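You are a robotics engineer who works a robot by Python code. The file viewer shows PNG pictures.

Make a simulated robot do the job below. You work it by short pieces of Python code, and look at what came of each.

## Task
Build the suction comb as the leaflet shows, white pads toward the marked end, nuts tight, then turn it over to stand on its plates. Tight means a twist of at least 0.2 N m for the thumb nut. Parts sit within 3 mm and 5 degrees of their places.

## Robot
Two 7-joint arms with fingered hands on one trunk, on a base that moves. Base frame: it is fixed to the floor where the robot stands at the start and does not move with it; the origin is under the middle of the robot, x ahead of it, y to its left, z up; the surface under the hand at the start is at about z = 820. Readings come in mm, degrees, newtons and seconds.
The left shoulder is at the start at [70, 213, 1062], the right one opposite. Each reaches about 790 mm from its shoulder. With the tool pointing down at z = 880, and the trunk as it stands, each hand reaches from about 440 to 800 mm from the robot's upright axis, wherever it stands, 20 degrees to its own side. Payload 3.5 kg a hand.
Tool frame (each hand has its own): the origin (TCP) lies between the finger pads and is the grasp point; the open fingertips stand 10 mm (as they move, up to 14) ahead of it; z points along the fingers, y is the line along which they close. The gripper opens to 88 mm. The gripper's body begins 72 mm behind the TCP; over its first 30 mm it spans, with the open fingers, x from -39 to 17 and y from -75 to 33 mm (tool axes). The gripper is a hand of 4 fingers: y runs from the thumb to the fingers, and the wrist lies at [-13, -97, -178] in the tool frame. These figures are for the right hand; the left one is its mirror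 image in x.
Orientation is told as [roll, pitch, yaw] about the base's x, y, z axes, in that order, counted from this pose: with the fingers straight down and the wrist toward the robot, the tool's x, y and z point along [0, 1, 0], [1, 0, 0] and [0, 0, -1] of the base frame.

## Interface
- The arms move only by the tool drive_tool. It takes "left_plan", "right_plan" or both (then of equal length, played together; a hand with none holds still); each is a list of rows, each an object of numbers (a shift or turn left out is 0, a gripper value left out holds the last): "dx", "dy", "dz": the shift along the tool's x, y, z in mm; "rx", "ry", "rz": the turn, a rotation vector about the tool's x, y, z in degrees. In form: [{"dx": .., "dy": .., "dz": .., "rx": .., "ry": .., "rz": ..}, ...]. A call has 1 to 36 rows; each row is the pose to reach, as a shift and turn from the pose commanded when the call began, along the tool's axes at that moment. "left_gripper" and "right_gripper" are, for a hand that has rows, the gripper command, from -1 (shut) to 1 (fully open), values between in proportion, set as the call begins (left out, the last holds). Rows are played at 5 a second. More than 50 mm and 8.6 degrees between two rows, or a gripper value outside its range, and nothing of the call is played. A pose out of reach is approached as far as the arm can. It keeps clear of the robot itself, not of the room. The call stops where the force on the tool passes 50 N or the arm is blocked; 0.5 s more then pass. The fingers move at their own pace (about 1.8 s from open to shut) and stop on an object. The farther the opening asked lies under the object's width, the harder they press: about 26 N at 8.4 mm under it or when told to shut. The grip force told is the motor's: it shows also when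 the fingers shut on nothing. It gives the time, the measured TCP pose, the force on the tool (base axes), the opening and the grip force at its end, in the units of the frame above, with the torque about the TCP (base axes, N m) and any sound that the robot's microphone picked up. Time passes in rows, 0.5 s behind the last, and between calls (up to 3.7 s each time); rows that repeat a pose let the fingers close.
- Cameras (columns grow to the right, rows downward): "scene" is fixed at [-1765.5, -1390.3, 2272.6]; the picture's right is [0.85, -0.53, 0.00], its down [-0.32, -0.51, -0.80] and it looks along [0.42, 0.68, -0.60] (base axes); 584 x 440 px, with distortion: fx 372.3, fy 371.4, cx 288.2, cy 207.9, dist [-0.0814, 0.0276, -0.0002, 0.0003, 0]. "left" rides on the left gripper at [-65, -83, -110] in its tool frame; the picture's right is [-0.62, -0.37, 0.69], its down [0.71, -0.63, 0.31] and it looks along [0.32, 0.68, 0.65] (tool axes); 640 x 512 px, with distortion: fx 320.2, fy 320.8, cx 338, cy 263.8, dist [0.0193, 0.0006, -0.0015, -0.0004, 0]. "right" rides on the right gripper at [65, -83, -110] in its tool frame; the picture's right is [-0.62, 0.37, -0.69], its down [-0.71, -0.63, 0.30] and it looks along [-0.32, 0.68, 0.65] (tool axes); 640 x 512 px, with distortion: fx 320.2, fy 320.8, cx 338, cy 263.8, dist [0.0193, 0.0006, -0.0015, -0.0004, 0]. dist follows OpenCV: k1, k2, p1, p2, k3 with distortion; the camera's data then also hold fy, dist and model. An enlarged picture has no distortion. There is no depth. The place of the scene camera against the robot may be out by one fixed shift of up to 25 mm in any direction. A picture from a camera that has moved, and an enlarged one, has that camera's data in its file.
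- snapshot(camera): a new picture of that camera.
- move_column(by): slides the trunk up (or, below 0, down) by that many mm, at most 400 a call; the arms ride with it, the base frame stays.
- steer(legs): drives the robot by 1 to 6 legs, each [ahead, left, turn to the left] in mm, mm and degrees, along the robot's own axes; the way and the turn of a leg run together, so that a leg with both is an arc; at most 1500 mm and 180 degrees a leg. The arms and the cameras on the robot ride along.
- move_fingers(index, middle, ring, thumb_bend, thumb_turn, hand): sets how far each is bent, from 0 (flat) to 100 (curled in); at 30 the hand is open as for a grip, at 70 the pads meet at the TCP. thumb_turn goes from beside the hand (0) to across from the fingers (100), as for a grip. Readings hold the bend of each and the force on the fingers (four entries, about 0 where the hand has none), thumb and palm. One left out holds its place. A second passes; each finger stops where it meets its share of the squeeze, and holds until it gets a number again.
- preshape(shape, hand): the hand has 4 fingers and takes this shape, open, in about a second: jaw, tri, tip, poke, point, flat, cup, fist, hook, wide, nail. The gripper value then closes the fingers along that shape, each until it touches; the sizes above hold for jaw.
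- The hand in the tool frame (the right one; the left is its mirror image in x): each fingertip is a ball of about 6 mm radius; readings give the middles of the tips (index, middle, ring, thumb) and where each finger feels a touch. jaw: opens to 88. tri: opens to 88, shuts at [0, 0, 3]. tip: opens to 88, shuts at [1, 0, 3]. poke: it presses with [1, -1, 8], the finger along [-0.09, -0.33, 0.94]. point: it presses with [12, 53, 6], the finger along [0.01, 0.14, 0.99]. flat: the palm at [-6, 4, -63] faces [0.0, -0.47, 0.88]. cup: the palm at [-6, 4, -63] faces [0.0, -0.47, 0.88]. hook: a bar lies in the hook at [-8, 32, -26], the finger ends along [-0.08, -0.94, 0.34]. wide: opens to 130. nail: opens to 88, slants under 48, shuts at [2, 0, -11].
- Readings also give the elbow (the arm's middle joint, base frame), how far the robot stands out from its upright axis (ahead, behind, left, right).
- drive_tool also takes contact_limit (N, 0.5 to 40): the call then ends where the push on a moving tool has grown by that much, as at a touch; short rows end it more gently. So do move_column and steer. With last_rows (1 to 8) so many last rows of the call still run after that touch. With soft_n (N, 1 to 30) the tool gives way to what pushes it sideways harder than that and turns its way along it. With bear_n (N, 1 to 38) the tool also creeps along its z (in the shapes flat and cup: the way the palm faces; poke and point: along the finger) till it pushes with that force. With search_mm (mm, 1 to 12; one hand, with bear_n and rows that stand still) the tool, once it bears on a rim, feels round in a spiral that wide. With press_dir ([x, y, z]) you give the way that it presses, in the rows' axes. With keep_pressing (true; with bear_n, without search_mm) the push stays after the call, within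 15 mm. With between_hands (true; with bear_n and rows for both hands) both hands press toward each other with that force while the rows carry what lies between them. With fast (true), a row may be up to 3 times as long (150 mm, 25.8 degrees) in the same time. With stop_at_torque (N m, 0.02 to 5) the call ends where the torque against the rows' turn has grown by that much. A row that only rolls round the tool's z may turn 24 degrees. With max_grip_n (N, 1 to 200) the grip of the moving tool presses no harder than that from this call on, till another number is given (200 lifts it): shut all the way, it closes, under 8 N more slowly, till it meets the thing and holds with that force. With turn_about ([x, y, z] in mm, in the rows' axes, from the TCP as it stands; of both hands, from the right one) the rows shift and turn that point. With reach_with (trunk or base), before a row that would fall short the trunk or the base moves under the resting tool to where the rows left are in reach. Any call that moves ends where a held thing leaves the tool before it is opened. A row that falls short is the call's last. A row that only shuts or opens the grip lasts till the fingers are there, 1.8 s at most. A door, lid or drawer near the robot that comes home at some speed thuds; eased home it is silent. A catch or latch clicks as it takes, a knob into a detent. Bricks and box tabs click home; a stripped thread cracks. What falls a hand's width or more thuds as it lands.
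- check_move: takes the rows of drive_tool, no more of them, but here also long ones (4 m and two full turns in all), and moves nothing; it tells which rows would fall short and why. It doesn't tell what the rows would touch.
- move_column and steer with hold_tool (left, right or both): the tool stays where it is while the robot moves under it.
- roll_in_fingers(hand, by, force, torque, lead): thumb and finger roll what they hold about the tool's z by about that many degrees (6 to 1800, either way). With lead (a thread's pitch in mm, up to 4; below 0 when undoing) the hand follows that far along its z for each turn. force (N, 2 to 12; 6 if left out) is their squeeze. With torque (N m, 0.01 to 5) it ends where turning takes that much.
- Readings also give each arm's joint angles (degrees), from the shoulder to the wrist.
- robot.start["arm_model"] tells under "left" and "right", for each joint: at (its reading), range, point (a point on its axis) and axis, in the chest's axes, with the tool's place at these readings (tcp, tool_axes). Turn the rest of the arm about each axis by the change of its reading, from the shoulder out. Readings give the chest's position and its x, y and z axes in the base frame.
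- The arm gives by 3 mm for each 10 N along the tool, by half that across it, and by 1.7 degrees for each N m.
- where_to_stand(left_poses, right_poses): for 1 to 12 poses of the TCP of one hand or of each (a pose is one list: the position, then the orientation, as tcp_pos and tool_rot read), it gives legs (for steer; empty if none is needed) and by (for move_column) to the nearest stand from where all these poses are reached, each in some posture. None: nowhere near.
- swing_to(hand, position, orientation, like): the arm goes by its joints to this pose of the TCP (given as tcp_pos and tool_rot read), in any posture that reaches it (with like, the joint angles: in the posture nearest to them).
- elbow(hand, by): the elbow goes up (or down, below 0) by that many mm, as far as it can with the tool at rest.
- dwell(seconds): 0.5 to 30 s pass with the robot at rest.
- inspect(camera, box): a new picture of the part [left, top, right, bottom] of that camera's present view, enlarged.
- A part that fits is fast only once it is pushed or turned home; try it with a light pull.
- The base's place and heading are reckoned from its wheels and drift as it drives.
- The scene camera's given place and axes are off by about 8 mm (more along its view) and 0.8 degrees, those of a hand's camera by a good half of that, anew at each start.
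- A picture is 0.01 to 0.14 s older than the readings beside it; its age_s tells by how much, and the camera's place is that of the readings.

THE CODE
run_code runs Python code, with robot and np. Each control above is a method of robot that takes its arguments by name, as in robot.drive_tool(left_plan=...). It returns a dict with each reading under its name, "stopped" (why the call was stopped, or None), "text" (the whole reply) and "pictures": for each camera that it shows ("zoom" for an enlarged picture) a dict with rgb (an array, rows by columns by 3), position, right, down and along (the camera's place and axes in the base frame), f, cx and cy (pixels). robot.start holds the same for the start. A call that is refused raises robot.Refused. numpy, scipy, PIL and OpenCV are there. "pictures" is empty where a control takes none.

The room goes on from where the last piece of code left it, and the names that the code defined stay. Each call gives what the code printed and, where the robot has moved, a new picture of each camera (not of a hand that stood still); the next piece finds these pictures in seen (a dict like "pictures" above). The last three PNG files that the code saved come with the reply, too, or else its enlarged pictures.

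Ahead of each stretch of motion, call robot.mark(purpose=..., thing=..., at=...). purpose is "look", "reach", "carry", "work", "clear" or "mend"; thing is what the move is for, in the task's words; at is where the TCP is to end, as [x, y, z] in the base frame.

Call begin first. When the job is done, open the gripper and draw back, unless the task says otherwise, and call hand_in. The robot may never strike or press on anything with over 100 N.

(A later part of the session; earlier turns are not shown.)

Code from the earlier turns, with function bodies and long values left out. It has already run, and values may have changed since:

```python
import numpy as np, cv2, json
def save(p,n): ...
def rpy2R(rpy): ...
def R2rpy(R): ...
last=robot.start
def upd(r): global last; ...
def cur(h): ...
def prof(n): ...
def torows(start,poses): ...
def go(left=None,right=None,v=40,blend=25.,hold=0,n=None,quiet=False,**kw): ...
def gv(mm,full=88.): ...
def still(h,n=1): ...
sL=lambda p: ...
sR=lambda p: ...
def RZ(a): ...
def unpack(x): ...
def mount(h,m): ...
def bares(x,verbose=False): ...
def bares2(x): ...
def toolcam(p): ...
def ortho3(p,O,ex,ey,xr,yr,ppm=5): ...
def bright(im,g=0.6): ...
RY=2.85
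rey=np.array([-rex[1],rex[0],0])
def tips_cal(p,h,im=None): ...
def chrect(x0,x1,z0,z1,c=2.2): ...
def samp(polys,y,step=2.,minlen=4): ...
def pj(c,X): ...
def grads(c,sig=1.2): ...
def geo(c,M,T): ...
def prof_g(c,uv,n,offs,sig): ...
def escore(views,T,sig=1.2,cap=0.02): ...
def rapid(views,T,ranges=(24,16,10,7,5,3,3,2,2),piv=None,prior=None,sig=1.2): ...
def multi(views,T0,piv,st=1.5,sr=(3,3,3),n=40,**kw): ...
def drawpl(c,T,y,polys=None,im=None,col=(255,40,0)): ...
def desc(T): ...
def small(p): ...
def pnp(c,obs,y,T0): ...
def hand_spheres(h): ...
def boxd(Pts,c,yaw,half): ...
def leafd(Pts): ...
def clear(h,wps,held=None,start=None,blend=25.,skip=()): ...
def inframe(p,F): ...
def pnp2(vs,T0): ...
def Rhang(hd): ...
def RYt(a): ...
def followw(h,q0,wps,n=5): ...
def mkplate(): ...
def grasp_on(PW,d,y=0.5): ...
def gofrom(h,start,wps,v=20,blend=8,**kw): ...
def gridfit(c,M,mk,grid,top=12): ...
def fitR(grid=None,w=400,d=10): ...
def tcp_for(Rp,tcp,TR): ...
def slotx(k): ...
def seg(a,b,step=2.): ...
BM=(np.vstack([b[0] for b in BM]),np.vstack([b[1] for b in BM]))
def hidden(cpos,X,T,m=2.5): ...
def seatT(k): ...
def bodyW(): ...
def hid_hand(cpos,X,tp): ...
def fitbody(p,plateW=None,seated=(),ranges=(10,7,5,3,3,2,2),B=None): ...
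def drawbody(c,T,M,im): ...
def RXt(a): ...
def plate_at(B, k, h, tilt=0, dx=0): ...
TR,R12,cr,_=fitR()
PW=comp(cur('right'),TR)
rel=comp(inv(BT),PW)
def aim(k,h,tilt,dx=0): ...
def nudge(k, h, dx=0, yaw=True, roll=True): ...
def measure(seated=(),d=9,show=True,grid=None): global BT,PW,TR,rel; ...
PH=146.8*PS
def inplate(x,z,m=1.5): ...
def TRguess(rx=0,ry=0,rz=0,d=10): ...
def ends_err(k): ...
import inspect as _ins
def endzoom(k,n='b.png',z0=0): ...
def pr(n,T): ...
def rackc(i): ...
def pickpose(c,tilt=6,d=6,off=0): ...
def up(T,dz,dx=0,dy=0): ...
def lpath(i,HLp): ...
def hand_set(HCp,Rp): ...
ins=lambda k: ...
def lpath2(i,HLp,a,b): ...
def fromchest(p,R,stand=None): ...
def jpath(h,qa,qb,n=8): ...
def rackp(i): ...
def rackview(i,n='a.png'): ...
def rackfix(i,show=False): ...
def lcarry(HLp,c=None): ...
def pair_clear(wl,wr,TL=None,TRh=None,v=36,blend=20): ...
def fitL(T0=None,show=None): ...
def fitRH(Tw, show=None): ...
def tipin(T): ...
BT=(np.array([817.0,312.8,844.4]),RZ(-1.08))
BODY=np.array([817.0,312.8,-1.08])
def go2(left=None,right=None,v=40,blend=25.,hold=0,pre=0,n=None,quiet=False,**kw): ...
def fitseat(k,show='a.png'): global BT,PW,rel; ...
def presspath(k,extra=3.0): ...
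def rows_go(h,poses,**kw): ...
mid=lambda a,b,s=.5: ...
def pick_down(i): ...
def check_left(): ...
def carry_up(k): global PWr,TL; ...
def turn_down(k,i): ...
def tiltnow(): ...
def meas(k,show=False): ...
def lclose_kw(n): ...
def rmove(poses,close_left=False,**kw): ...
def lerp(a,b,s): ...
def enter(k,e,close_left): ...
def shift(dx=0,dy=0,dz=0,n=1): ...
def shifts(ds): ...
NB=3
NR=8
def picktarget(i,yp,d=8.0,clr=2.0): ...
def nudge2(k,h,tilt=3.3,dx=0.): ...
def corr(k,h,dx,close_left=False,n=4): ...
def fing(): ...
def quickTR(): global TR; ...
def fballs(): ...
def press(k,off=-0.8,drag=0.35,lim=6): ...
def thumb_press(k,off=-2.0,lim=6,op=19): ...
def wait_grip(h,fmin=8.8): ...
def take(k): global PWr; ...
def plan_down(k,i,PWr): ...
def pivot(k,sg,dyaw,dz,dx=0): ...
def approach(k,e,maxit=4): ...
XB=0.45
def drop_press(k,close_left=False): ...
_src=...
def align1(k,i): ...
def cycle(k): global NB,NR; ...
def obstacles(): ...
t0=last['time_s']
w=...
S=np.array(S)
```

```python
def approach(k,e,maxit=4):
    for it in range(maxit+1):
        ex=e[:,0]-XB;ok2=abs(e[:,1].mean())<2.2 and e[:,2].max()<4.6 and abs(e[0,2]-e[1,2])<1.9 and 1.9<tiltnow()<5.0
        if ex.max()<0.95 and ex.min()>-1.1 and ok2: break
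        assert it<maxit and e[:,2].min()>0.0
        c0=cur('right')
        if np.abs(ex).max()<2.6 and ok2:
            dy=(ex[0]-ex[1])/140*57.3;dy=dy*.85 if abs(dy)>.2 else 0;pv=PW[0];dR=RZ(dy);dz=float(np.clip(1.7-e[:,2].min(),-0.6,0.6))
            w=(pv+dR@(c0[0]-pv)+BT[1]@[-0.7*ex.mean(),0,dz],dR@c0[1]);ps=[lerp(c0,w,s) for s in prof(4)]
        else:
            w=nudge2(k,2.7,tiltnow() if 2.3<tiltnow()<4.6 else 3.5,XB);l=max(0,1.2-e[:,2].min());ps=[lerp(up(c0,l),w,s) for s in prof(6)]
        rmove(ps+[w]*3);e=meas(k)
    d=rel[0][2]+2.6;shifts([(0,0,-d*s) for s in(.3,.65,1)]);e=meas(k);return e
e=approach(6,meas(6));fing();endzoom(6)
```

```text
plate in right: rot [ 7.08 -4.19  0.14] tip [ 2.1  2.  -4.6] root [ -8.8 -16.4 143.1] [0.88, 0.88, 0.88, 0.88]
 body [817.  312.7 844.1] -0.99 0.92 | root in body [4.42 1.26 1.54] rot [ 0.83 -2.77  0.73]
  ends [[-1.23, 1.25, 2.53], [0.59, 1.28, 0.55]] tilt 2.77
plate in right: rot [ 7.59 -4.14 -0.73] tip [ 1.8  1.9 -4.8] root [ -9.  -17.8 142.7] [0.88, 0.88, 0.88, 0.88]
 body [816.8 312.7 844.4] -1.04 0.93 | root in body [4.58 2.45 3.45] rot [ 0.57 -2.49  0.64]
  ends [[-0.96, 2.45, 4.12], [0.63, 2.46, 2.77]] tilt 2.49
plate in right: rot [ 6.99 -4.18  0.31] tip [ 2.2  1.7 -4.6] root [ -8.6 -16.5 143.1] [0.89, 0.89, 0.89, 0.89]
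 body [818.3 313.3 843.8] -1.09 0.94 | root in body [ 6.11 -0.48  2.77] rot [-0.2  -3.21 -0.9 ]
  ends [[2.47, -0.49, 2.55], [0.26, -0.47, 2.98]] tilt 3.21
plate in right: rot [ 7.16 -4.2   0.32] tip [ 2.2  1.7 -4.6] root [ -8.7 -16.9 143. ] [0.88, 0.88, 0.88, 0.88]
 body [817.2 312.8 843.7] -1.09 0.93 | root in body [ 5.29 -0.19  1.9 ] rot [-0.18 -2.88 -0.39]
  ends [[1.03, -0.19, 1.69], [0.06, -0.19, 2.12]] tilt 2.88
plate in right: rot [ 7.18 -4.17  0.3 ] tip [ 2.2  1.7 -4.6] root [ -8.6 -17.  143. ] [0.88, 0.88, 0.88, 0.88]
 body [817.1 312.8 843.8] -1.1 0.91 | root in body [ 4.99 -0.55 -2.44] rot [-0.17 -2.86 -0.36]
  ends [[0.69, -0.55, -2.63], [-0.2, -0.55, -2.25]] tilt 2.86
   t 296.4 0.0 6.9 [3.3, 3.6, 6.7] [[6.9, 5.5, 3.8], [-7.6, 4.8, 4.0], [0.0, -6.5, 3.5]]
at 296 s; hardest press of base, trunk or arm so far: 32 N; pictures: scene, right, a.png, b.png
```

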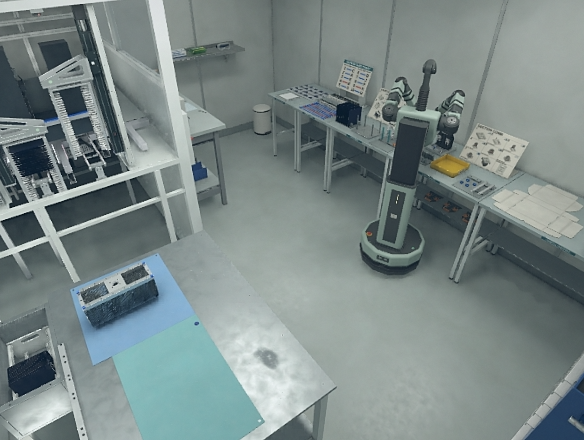

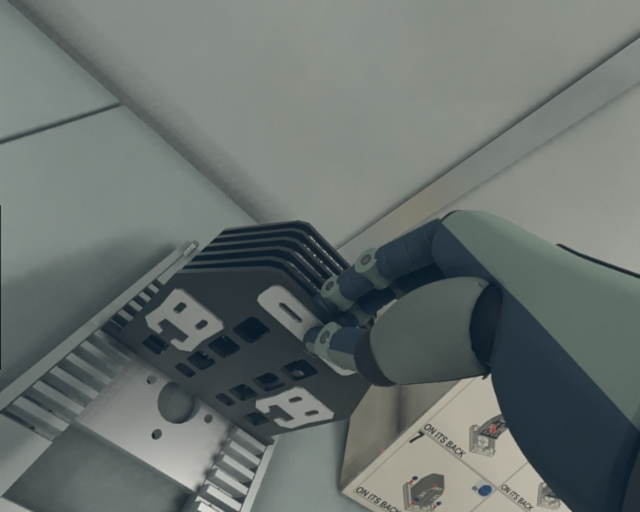

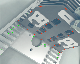

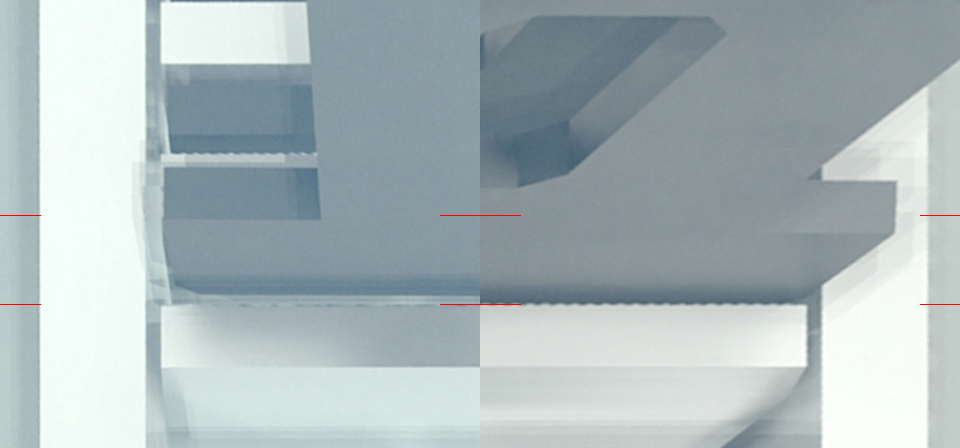

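```python
r=upd(robot.move_fingers(hand='right',ring=100));fing();print(r['right_shape'],r['right_bend'],r.get('right_touch'))
e=meas(6)
```

```text
t 297.3 0.0 6.1 [3.0, 3.6, 6.6] [[6.9, 5.5, 3.8], [-7.6, 4.8, 4.0], [-0.5, -5.9, 2.4]]
fingers [70.0, 70.0, 100.0, 70.0, 100.0] [[6.7, 0.4, 2.9], [-8.2, 0.7, 3.4], None, [-0.2, -2.2, 3.7]]
plate in right: rot [ 7.25 -4.22 -0.08] tip [ 2.   1.7 -4.7] root [ -8.9 -17.1 142.9] [0.88, 0.88, 0.88, 0.88]
 body [817.1 312.8 844. ] -1.1 0.93 | root in body [ 4.84 -0.98 -2.52] rot [-0.25 -2.8   0.01]
  ends [[0.09, -0.98, -2.82], [0.11, -0.97, -2.21]] tilt 2.8
at 297 s; hardest press of base, trunk or arm so far: 32 N; pictures: scene, a.png
```

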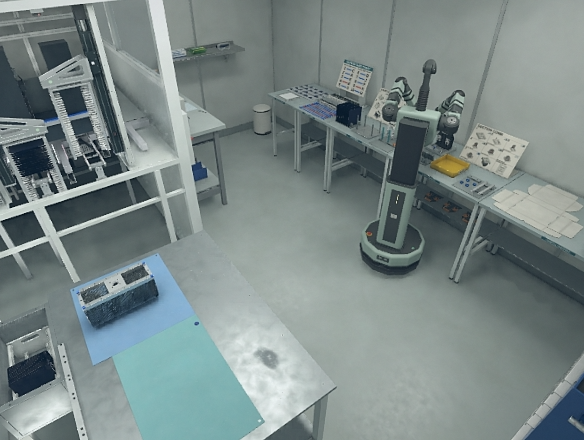

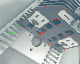

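```python
drop_press(6,True);check_left();print(last['right_shape'],last['right_bend'],last['right_fingertips'])
```

```text
release None None [None, [-10.5, 8.4, 10.9], None, [-1.6, -5.5, 6.0]] 8.9 [-0.7, -0.1, 1.1]
seat 6 dx 0.44 y -0.11 h -10.74 rot [-0.01  2.02  0.08] 0.88 0.97 body [816.1 313.3 844.3] -1.03
t 301.5 stopped: stopped in row 7 (right hand): the force on the tool changed by as much as was asked; the commanded pose now lies on the row's line, as far along as the tool got HEARD snap
  right [838.6, 313.0, 994.5] [2.2, -12.8, -0.7] F [-2.9, -0.1, 3.8] T [0.01, 0.09, -0.02] op 20.5 gf 0.1 q [117, -2, 29, 90, 50, 18, 29]
  >> ['hardest press of base, trunk or arm so far: 32 N']
[None, None, None, [-2.3, -18.9, 8.3]] [0.0, 0.0, 0.1, 0.0, 5.2, 0.1]
seat 6 dx 0.54 y -0.37 h -12.77 rot [0.07 0.88 0.05] 0.89 0.96 body [817.  314.3 844.4] -1.02
left forces [8.7, 3.8, 0.0, 0.1, 12.1, 0.0] op 0.0
tri [61.0, 62.0, 95.0, 61.0, 100.0] [[6.4, 15.7, 2.9], [-8.1, 14.9, 2.9], [-21.5, -5.7, -46.9], [-1.4, -18.0, 3.9]]
at 301 s; hardest press of base, trunk or arm so far: 32 N; pictures: scene, right, left, a.png
```

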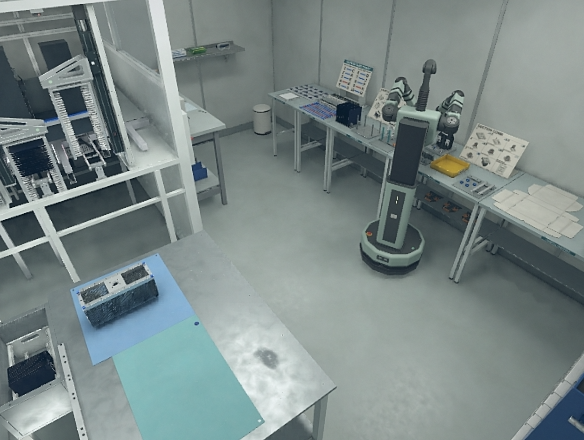

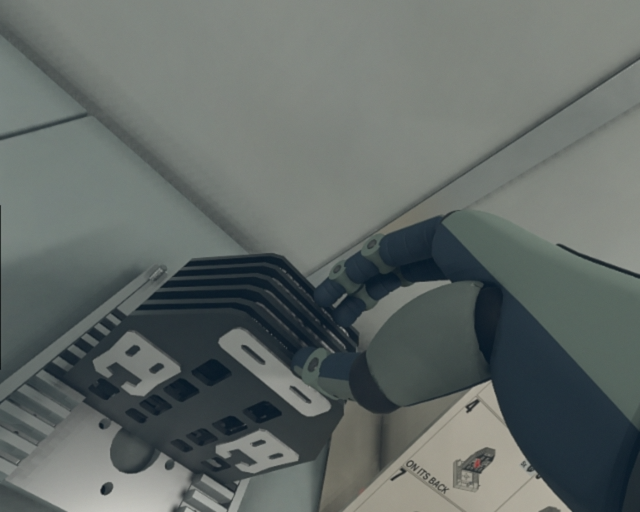

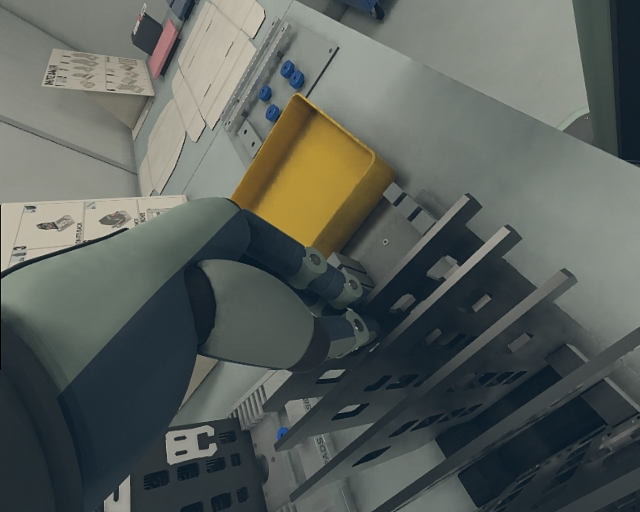

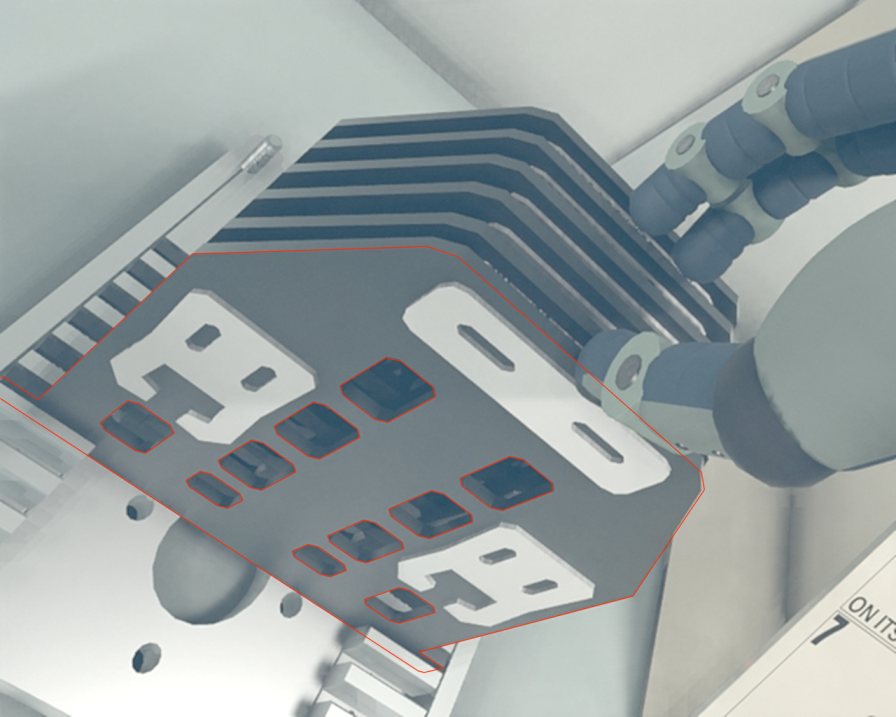

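```python
print(last['left_fingertips'],last.get('left_touch'))
def align1(k,i,**kw):
    wl=pick_down(i) if i is not None else None
    w=nudge2(k,4.0,3.4,0.0)
    go(left=wl,right=[w],n=7,blend=0,hold=3,quiet=True,**kw);assert not last['stopped']
    if wl: print('left z',last['left_tcp_pos'][2],last['left_finger forces'],last.get('left_touch'))
    e=meas(k);fing();return e
def first(k):
    global NB,NR
    NB=k-1;NR=12-k;i=k-1 if k<12 else None
    carry_up(k);take(k);turn_down(k,i);fing();upd(robot.move_fingers(hand='right',ring=100));fing();meas(k);return align1(k,i)
e=first(7)
```

```text
[[-8.1, 3.8, 4.6], [8.1, 3.4, 2.5], [21.3, -4.5, -54.6], [0.7, -7.5, 2.8]] [[-7.6, -0.7, 4.2], [8.3, -0.9, 3.3], None, [0.0, -3.9, 2.2]]
pair 27
left forces [7.5, 5.0, 0.1, 0.0, 12.7, 0.0] op 0.0
plate in left: rot [ 7.3 -8.1  5.1] root [ 2.4  0.3 -3.7] tip [-17.8 -19.4 142.8] [0.88, 0.88, 0.88, 0.88]
tip in right tool [14.1 -4.7 48.1] vs left cam [16.4 -6.1 48.6] rot [  0.4  -4.2 -10.1] [0.92, 0.92, 0.92, 0.92]
tip in right tool [-3.6 -1.1 -7.7] vs left cam [-3.7 -0.5 -8.7] rot [ 3.3  0.7 -2.2] [0.82, 0.82, 0.82, 0.82]
tip in right tool [ 0.7  2.  -5.1] vs left cam [ 1.   3.4 -3.5] rot [ 3.2  0.7 -2.1] [0.83, 0.83, 0.83, 0.83]
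right forces [5.2, 4.8, 0.0, 0.0, 9.8, 0.2]
tip in right tool [ 0.8  1.  -5.7] vs left cam [ 0.6  1.9 -7.2] rot [ 2.9  0.7 -2.5] [0.84, 0.84, 0.84, 0.84]
{('held', 'body'): (-4, 1.0, 0), ('held', 'stack'): (20, 1.0, 2), ('hand', 'stack'): (32, 1.0, 0)} 34
t 318.6 stopped: None 
  left [538.8, 355.8, 996.7] [-0.2, 6.1, -87.1] F [-0.2, 0.0, 0.2] T [-0.03, -0.02, 0.01] op 10.6 gf 0.1 q [128, 8, 29, 114, -4, -26, -99]
  right [789.4, 312.5, 1010.0] [3.5, -10.8, -1.2] F [0.4, 0.4, -0.2] T [-0.01, 0.03, -0.01] op 0.0 gf 11.9 q [123, -5, 31, 101, 53, 17, 39]
  >> ['hardest press of base, trunk or arm so far: 32 N']
plate in right: rot [ 5.26 -3.79 -2.86] tip [ 1.2  1.  -4.8] root [ -9.  -12.4 143.5] [0.85, 0.85, 0.85, 0.85]
 body [816.7 312.  845. ] -1.08 0.95 | root in body [-12.61  -0.25  21.5 ] rot [-0.6  -5.66  2.86]
[[-11.31, -0.34, 20.59], [-4.42, -0.16, 22.4]]
   t 318.6 0.0 11.9 [5.9, 4.7, 10.7] [[8.6, 4.4, 3.0], [-7.1, 4.6, 2.4], [0.0, -6.1, 2.1]]
   t 319.5 0.0 10.7 [5.9, 4.6, 10.6] [[8.6, 4.4, 3.0], [-7.1, 4.6, 2.4], [0.0, -6.1, 2.1]]
plate in right: rot [ 5.4  -3.79 -2.85] tip [ 1.2  1.  -4.8] root [ -9.  -12.7 143.4] [0.85, 0.85, 0.85, 0.85]
 body [816.7 312.  844.9] -1.06 0.96 | root in body [-12.91  -0.26  21.6 ] rot [-0.59 -5.52  2.84]
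  ends [[-11.59, -0.35, 20.71], [-4.73, -0.17, 22.5]] tilt 5.52
rack plate y 0.12 ratio 1.45
left z 972.4 [0.1, 0.1, 0.0, 0.0, 0.1, 0.1] None
plate in right: rot [ 5.49 -3.91 -2.85] tip [ 1.2  1.1 -4.7] root [ -9.3 -12.9 143.4] [0.86, 0.86, 0.86, 0.86]
 body [818.1 312.9 843.8] -1.18 0.93 | root in body [-5.13 -0.15  5.33] rot [ 0.07 -3.55  0.36]
  ends [[-0.83, -0.15, 5.4], [0.06, -0.15, 5.26]] tilt 3.55
   t 321.6 0.0 11.1 [5.9, 4.6, 10.5] [[8.6, 4.4, 3.0], [-7.1, 4.6, 2.4], [0.0, -6.1, 2.1]]
at 322 s; hardest press of base, trunk or arm so far: 32 N; pictures: scene, right, left, a.png
```

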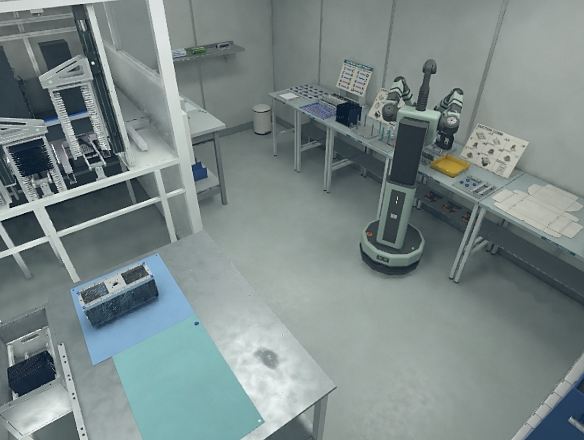

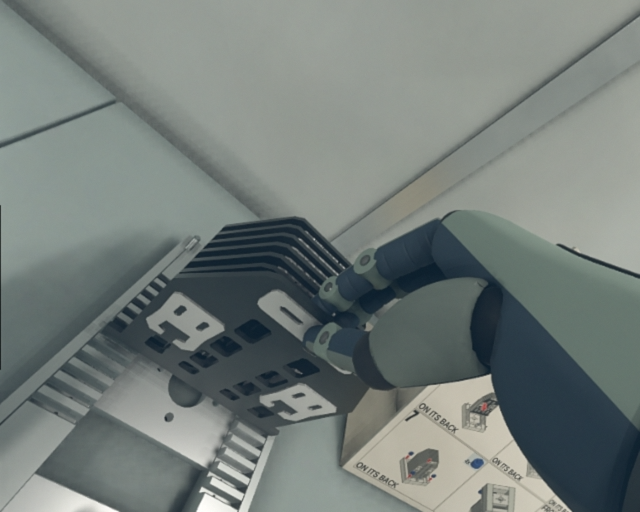

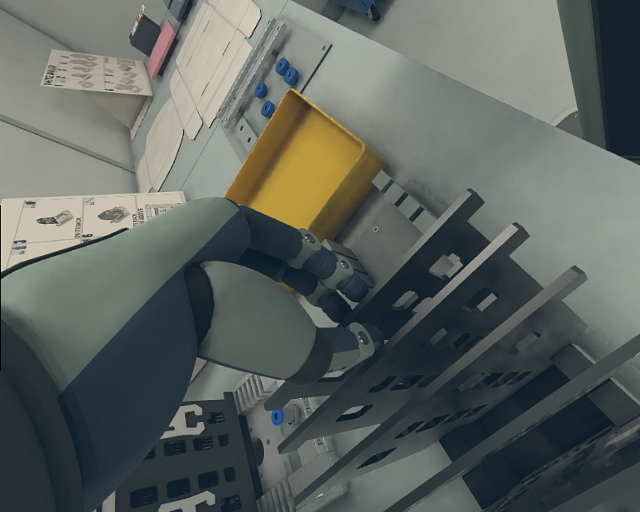

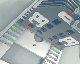

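```python
def approach(k,e,maxit=4):
    for it in range(maxit+1):
        ex=e[:,0]-XB;ok2=abs(e[:,1].mean())<2.2 and e[:,2].max()<4.8 and abs(e[0,2]-e[1,2])<1.9 and 1.9<tiltnow()<5.0
        if ex.max()<0.8 and ex.min()>-0.95 and ok2: break
        assert it<maxit and e[:,2].min()>0.0
        c0=cur('right')
        if np.abs(ex).max()<2.6 and abs(e[:,1].mean())<2.2 and abs(e[0,2]-e[1,2])<1.9 and 1.9<tiltnow()<5.0:
            dy=(ex[0]-ex[1])/140*57.3;dy=dy*.9 if abs(dy)>.2 else 0;pv=PW[0];dR=RZ(dy);dz=min(0.5,2.0-e[:,2].min())
            w=(pv+dR@(c0[0]-pv)+BT[1]@[-0.85*ex.mean(),0,dz],dR@c0[1]);ps=[lerp(c0,w,s) for s in prof(4)]
        else:
            w=nudge2(k,2.7,tiltnow() if 2.3<tiltnow()<4.6 else 3.5,XB);l=max(0,1.2-e[:,2].min());ps=[lerp(up(c0,l),w,s) for s in prof(5)]
        rmove(ps+[w]*1);e=meas(k)
    d=rel[0][2]+2.7;shifts([(0,0,-d*s) for s in(.3,.65,1)]);e=meas(k);return e
e=approach(7,e);fing()
drop_press(7,True);check_left()
```

```text
plate in right: rot [ 5.37 -3.74 -2.85] tip [ 1.2  1.1 -4.7] root [ -8.9 -12.6 143.5] [0.88, 0.88, 0.88, 0.88]
 body [817.3 312.9 844.6] -1.11 0.94 | root in body [-4.72  0.75  1.78] rot [ 0.23 -3.48 -0.11]
  ends [[0.16, 0.75, 2.06], [-0.1, 0.75, 1.5]] tilt 3.48
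plate in right: rot [ 5.31 -3.73 -2.89] tip [ 1.2  1.  -4.8] root [ -8.8 -12.5 143.4] [0.88, 0.88, 0.88, 0.88]
 body [816.9 313.9 843.9] -1.11 0.94 | root in body [-4.8  -0.55 -2.79] rot [ 0.23 -3.53 -0.07]
  ends [[0.03, -0.55, -2.5], [-0.12, -0.55, -3.07]] tilt 3.53
   t 323.8 0.0 11.0 [5.9, 4.5, 10.6] [[8.6, 4.4, 3.0], [-7.1, 4.6, 2.4], [0.0, -6.1, 2.1]]
release None None [None, None, None, [0.6, -7.6, 6.8]] 8.0 [-0.7, 0.1, 0.0]
seat 7 dx 0.30 y -0.37 h -10.98 rot [0.23 2.13 0.13] 0.85 0.95 body [816.2 313.4 844.4] -1.08
t 328.0 stopped: stopped in row 7 (right hand): the force on the tool changed by as much as was asked; the commanded pose now lies on the row's line, as far along as the tool got HEARD snap
  right [830.1, 313.5, 996.2] [2.4, -12.9, -2.7] F [-3.3, -0.7, 2.6] T [-0.02, 0.08, 0.02] op 18.4 gf 0.1 q [118, -5, 27, 91, 51, 16, 35]
  >> ['hardest press of base, trunk or arm so far: 32 N']
[None, None, None, [-3.1, -19.0, 8.6]] [0.0, 0.0, 0.1, 0.0, 5.7, 0.1]
seat 7 dx 0.44 y -0.32 h -12.52 rot [0.13 1.15 0.1 ] 0.88 0.94 body [817.3 314.3 845.8] -1.05
left forces [5.6, 6.6, 0.1, 0.1, 12.2, 0.1] op 0.0
at 328 s; hardest press of base, trunk or arm so far: 32 N; pictures: scene, right, left, a.png
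```

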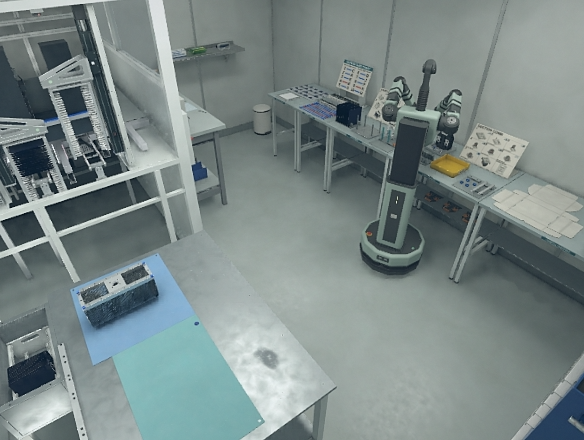

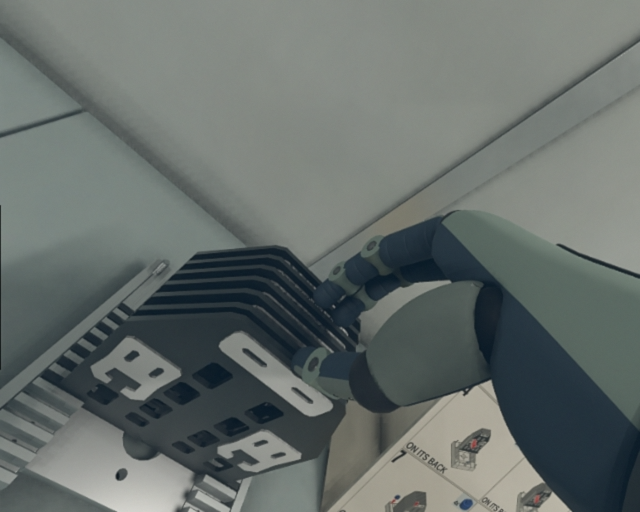

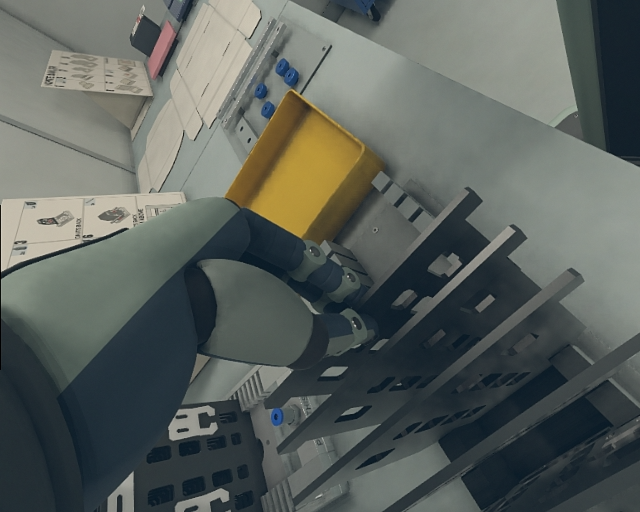

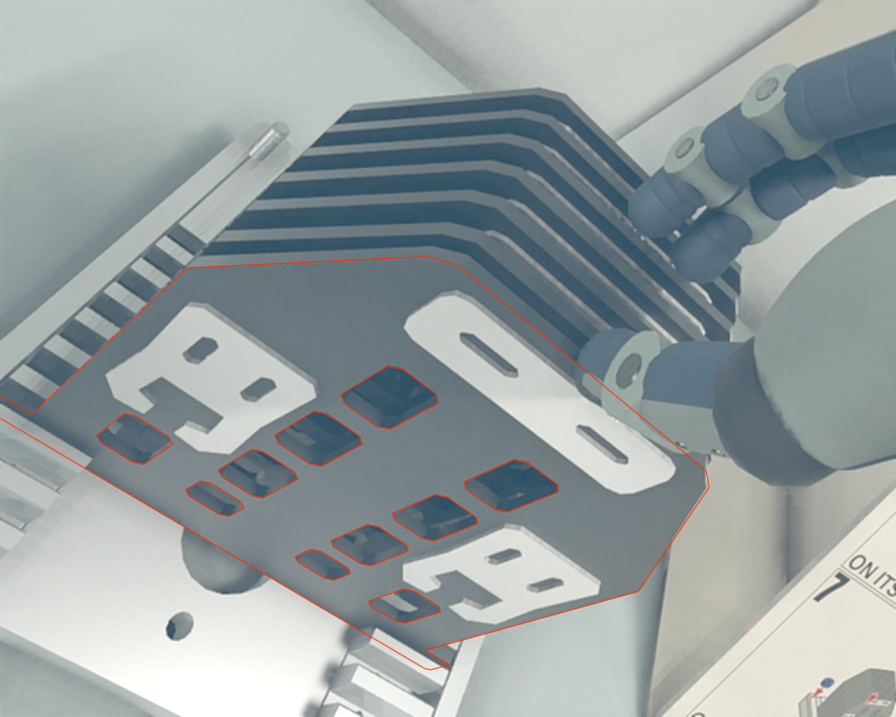

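```python
e=first(8)
meas(8,True)
im=np.full((700,900,3),255,np.uint8)
for X in BM[0]: cv2.circle(im,(int(450+X[0]*4),int(350-X[1]*4)),1,(0,0,0),-1)
save(im,'b.png')
```

```text
pair 28
left forces [6.4, 6.6, 0.0, 0.0, 13.0, 0.1] op 0.0
plate in left: rot [10.6 -9.5 -2.7] root [ 0.3  2.2 -3.6] tip [-24.8 -24.5 141. ] [0.9, 0.9, 0.9, 0.9]
tip in right tool [ 8.4 -0.1 48. ] vs left cam [ 8.8 -1.  45.5] rot [ 2.7 -2.6 -2.3] [0.9, 0.9, 0.9, 0.9]
tip in right tool [-6.1  0.3 -6.3] vs left cam [-1.5 -1.4 -6.4] rot [ 3.7  1.9 -2.1] [0.82, 0.82, 0.82, 0.82]
right forces [5.3, 5.0, 0.1, 0.0, 10.3, 0.1]
tip in right tool [-5.   1.3 -6.8] vs left cam [-5.5  0.6 -6.4] rot [ 3.9  1.7 -1.1] [0.83, 0.83, 0.83, 0.83]
{('held', 'body'): (-4, 1.0, 0), ('held', 'stack'): (20, 1.0, 2), ('hand', 'stack'): (32, 1.0, 0)} 36
t 343.3 stopped: None 
  left [538.2, 374.8, 997.6] [0.3, 5.8, -87.4] F [-0.8, -0.5, -0.4] T [-0.01, 0.0, 0.0] op 11.8 gf 0.1 q [129, 10, 26, 114, -5, -27, -101]
  right [781.1, 315.4, 1010.5] [2.3, -10.8, -1.1] F [-0.1, 0.6, 0.3] T [0.0, 0.02, -0.01] op 0.1 gf 11.3 q [126, -10, 27, 102, 49, 13, 43]
  >> ['hardest press of base, trunk or arm so far: 32 N']
plate in right: rot [ 6.46 -1.87 -0.77] tip [-4.1  1.7 -6.7] root [ -9.1 -15.1 141.5] [0.86, 0.86, 0.86, 0.86]
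 body [816.4 312.6 844.3] -0.96 0.95 | root in body [-23.6   -1.23  24.13] rot [ 0.33 -4.38  0.8 ]
[[-10.34, -1.24, 24.5], [-8.36, -1.23, 23.76]]
   t 343.3 0.1 11.3 [5.4, 4.7, 10.2] [[6.5, 5.4, 3.3], [-6.8, 5.2, 2.4], [-0.4, -6.1, 1.3]]
   t 344.2 0.1 10.3 [5.5, 4.7, 10.1] [[7.8, 4.6, 2.3], [-6.8, 5.2, 2.4], [1.8, -6.1, 2.0]]
plate in right: rot [ 6.67 -1.63 -2.17] tip [-4.1  1.5 -6.6] root [ -8.6 -15.7 141.6] [0.83, 0.83, 0.83, 0.83]
 body [816.4 312.5 844.3] -0.96 0.95 | root in body [-24.23  -0.79  24.08] rot [ 0.44 -4.19  2.21]
  ends [[-12.7, -0.85, 24.51], [-7.26, -0.74, 23.64]] tilt 4.19
rack plate y 1.0 ratio 1.48
left z 971.3 [0.0, 0.0, 0.0, 0.1, 0.0, 0.0] None
plate in right: rot [ 6.94 -1.61 -2.21] tip [-4.2  1.8 -6.3] root [ -8.8 -16.2 141.7] [0.84, 0.84, 0.84, 0.84]
 body [816.8 313.4 844.3] -1.0 0.95 | root in body [-15.91   1.45   3.86] rot [ 0.1  -3.12  0.16]
  ends [[-1.86, 1.45, 3.98], [-1.46, 1.45, 3.74]] tilt 3.12
   t 346.3 0.1 9.6 [5.3, 4.7, 10.1] [[7.8, 4.6, 2.3], [-6.8, 5.2, 2.4], [1.8, -6.1, 2.0]]
plate in right: rot [ 6.93 -1.62 -2.21] tip [-4.2  1.8 -6.3] root [ -8.8 -16.2 141.7] [0.84, 0.84, 0.84, 0.84]
 body [816.8 313.4 844.3] -1.0 0.95 | root in body [-15.91   1.45   3.87] rot [ 0.1  -3.12  0.16]
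  ends [[-1.86, 1.45, 3.98], [-1.46, 1.45, 3.75]] tilt 3.12
at 346 s; hardest press of base, trunk or arm so far: 32 N; pictures: scene, right, left, a.png, b.png
```

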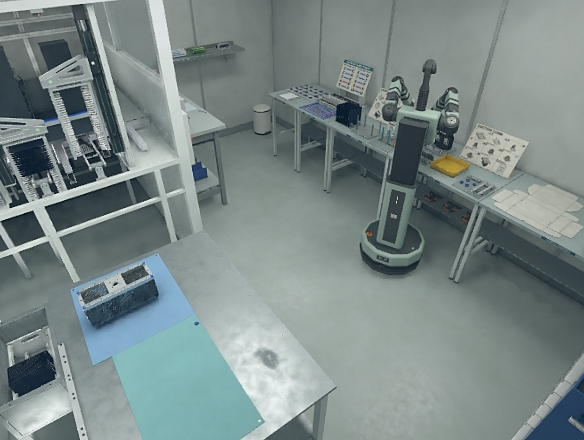

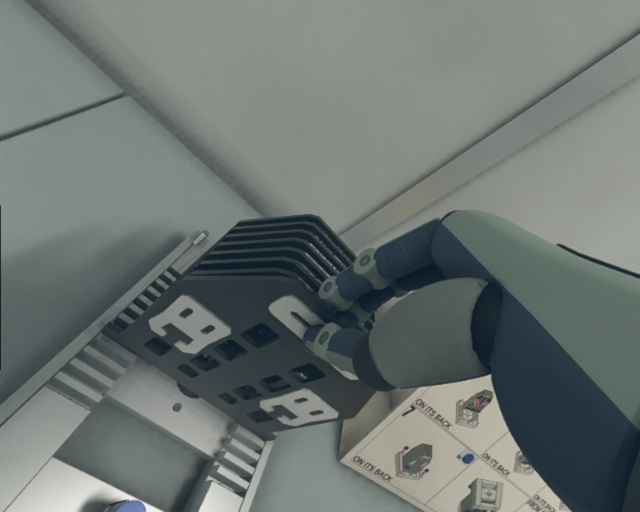

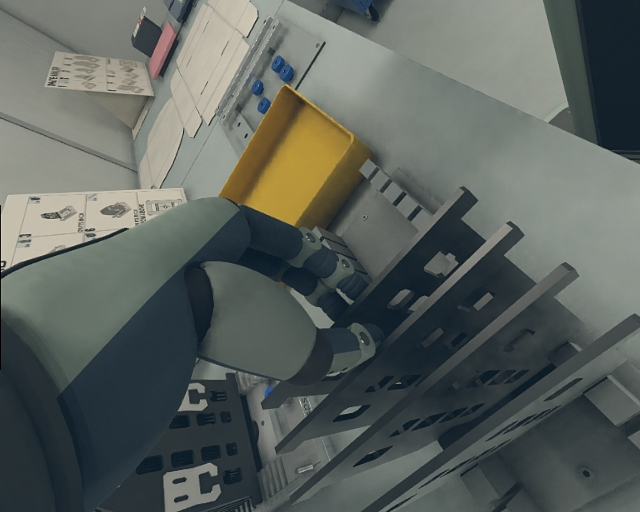

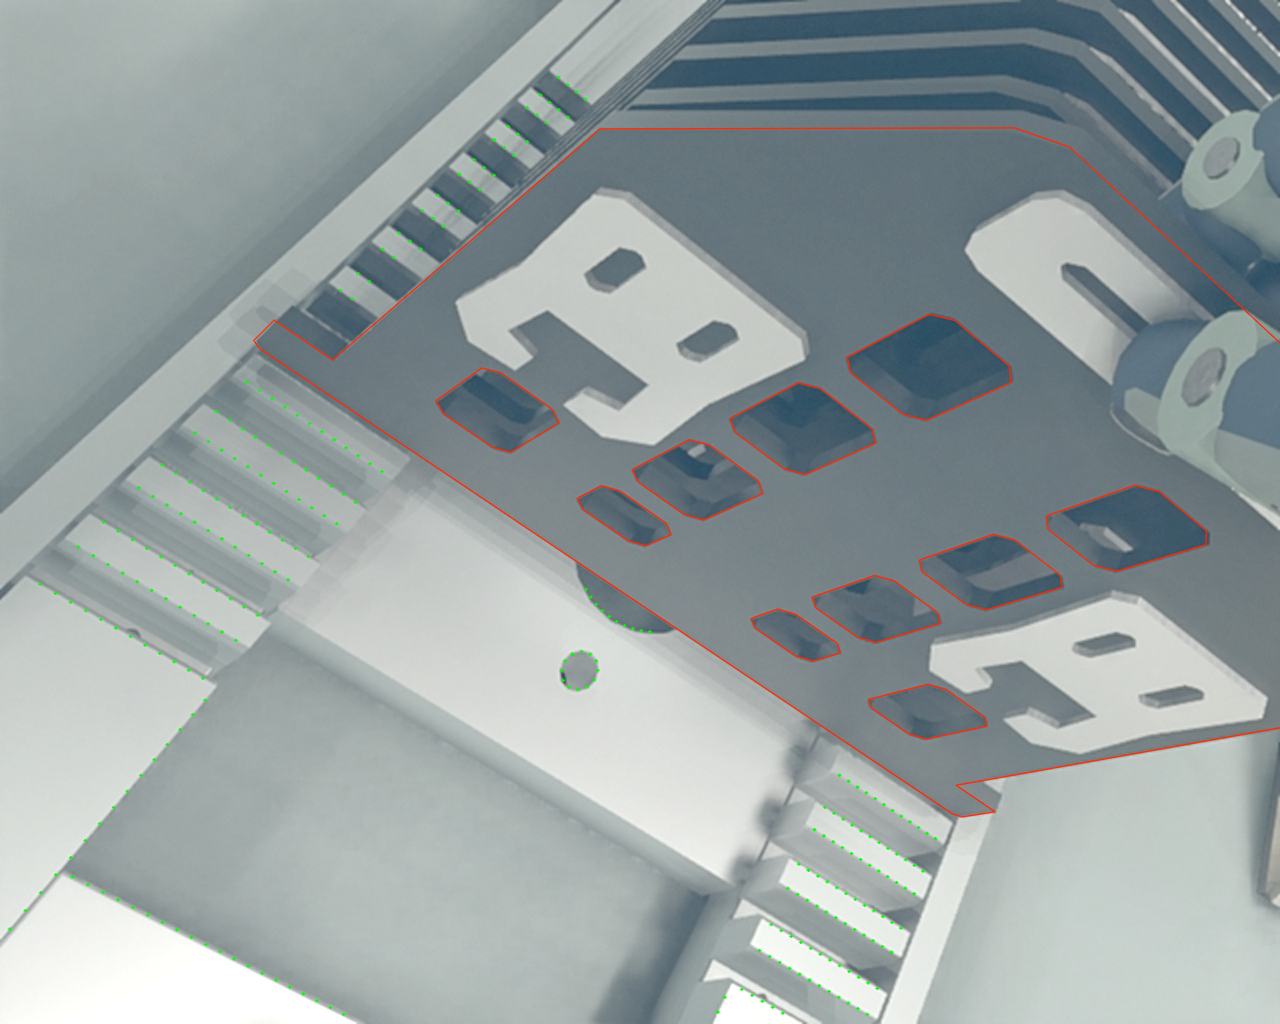

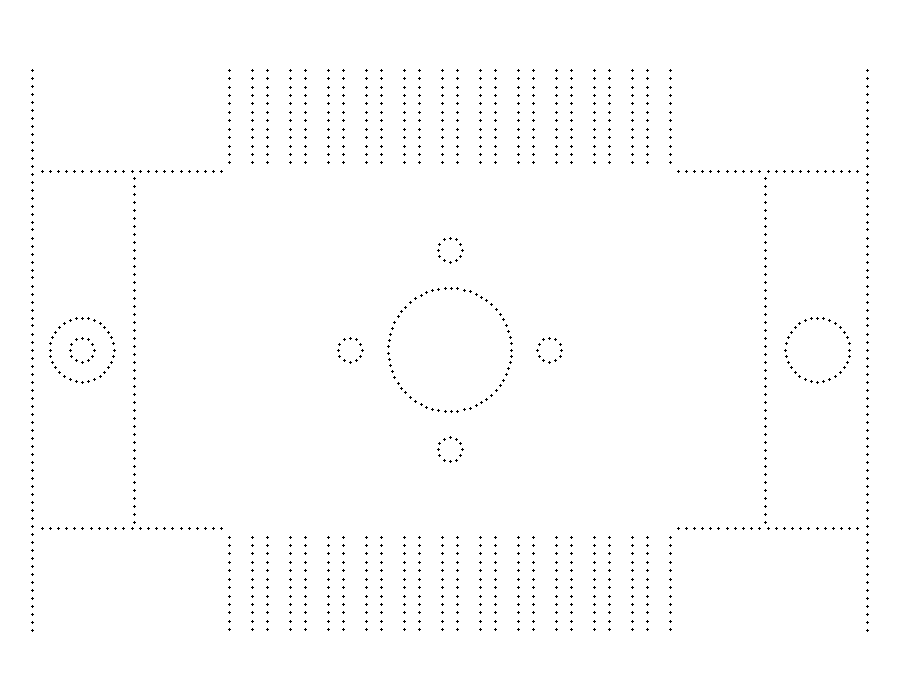

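```python
def gd(): return 3-(TR[0]+TR[1]@[0,0,PH])[2]
def tgoal(): return 3.3+0.45*max(0,gd()-7.5)
def approach(k,e,maxit=4):
    for it in range(maxit+1):
        ex=e[:,0]-XB;okt=tgoal()-1.1<tiltnow()<5.2;ok2=abs(e[:,1].mean())<2.2 and abs(e[0,2]-e[1,2])<1.9 and okt
        if ex.max()<0.8 and ex.min()>-0.95 and ok2 and e[:,2].max()<4.8: break
        assert it<maxit and e[:,2].min()>0.0
        c0=cur('right')
        if np.abs(ex).max()<2.8 and ok2:
            dy=(ex[0]-ex[1])/140*57.3;dy=dy*.9 if abs(dy)>.2 else 0;pv=PW[0];dR=RZ(dy);dz=min(0.5,2.0-e[:,2].min())
            w=(pv+dR@(c0[0]-pv)+BT[1]@[-0.9*ex.mean(),-0.5*e[:,1].mean()*(abs(e[:,1].mean())>1.2),dz],dR@c0[1]);ps=[lerp(c0,w,s) for s in prof(4)]
        else:
            w=nudge2(k,2.7,tiltnow() if okt else tgoal(),XB);l=max(0,1.2-e[:,2].min());ps=[lerp(up(c0,l),w,s) for s in prof(5)]
        rmove(ps+[w]*1);e=meas(k)
    d=rel[0][2]+2.7;shifts([(0,0,-d*s) for s in(.3,.65,1)]);e=meas(k);print(last.get('right_touch'));return e
def align1(k,i,**kw):
    wl=pick_down(i) if i is not None else None
    w=nudge2(k,3.5,tgoal(),0.9)
    go(left=wl,right=[w],n=7,blend=0,hold=2,quiet=True,**kw);assert not last['stopped']
    if wl: print('left z',last['left_tcp_pos'][2],last['left_finger forces'],last.get('left_touch'))
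    e=meas(k);fing();return e
e=approach(8,ends_err(8));fing()
drop_press(8,True);check_left()
```

```text
plate in right: rot [ 6.76 -1.51 -2.27] tip [-4.1  1.6 -6.6] root [ -8.4 -15.9 141.5] [0.86, 0.86, 0.86, 0.86]
 body [818.1 313.3 845.7] -1.01 0.94 | root in body [-14.58  -0.58   2.66] rot [ 0.2  -3.28  0.23]
  ends [[-0.62, -0.59, 2.89], [-0.04, -0.58, 2.42]] tilt 3.28
plate in right: rot [ 6.89 -1.54 -2.23] tip [-4.2  1.8 -6.3] root [ -8.6 -16.1 141.8] [0.88, 0.88, 0.88, 0.88]
 body [816.1 313.5 844.9] -1.02 0.95 | root in body [-13.37   0.59   2.04] rot [ 0.19 -3.18  0.2 ]
  ends [[0.63, 0.59, 2.27], [1.12, 0.59, 1.82]] tilt 3.18
plate in right: rot [ 6.99 -1.7  -2.2 ] tip [-4.2  1.8 -6.3] root [ -9.  -16.2 141.7] [0.86, 0.86, 0.86, 0.86]
 body [816.3 313.9 844.3] -1.02 0.96 | root in body [-13.73   0.62  -3.08] rot [ 0.05 -2.98  0.16]
  ends [[0.32, 0.62, -3.03], [0.7, 0.62, -3.13]] tilt 2.98
[[7.3, 1.0, 4.0], [-7.1, 0.8, 3.2], None, [1.6, -2.0, 1.5]]
   t 349.8 0.1 10.2 [5.5, 4.6, 10.1] [[7.8, 4.6, 2.3], [-6.8, 5.2, 2.4], [1.8, -6.1, 2.0]]
release None None [None, None, None, [0.3, -7.3, 7.3]] 8.0 [0.1, 0.4, 0.4]
seat 8 dx 0.29 y -0.18 h -10.90 rot [0.14 1.89 0.05] 0.87 0.95 body [817.5 312.7 843.3] -0.93
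t 354.1 stopped: stopped in row 7 (right hand): the force on the tool changed by as much as was asked; the commanded pose now lies on the row's line, as far along as the tool got HEARD snap
  right [818.4, 318.6, 995.1] [1.1, -13.0, -2.2] F [-3.0, -0.3, 3.9] T [0.01, 0.08, -0.02] op 16.8 gf 0.1 q [120, -11, 23, 92, 48, 12, 39]
  >> ['hardest press of base, trunk or arm so far: 32 N']
[None, None, None, [-1.7, -19.8, 9.7]] [0.1, 0.1, 0.0, 0.0, 5.5, 0.0]
seat 8 dx 0.14 y -0.08 h -11.74 rot [0.04 0.8  0.04] 0.86 0.92 body [816.2 313.4 843.6] -0.9
Traceback (most recent call last):
  File "code166", line 23, in <module>
    drop_press(8,True);check_left()
    ~~~~~~~~~~^^^^^^^^
AssertionError
at 354 s; hardest press of base, trunk or arm so far: 32 N; pictures: scene, right, left, a.png
```

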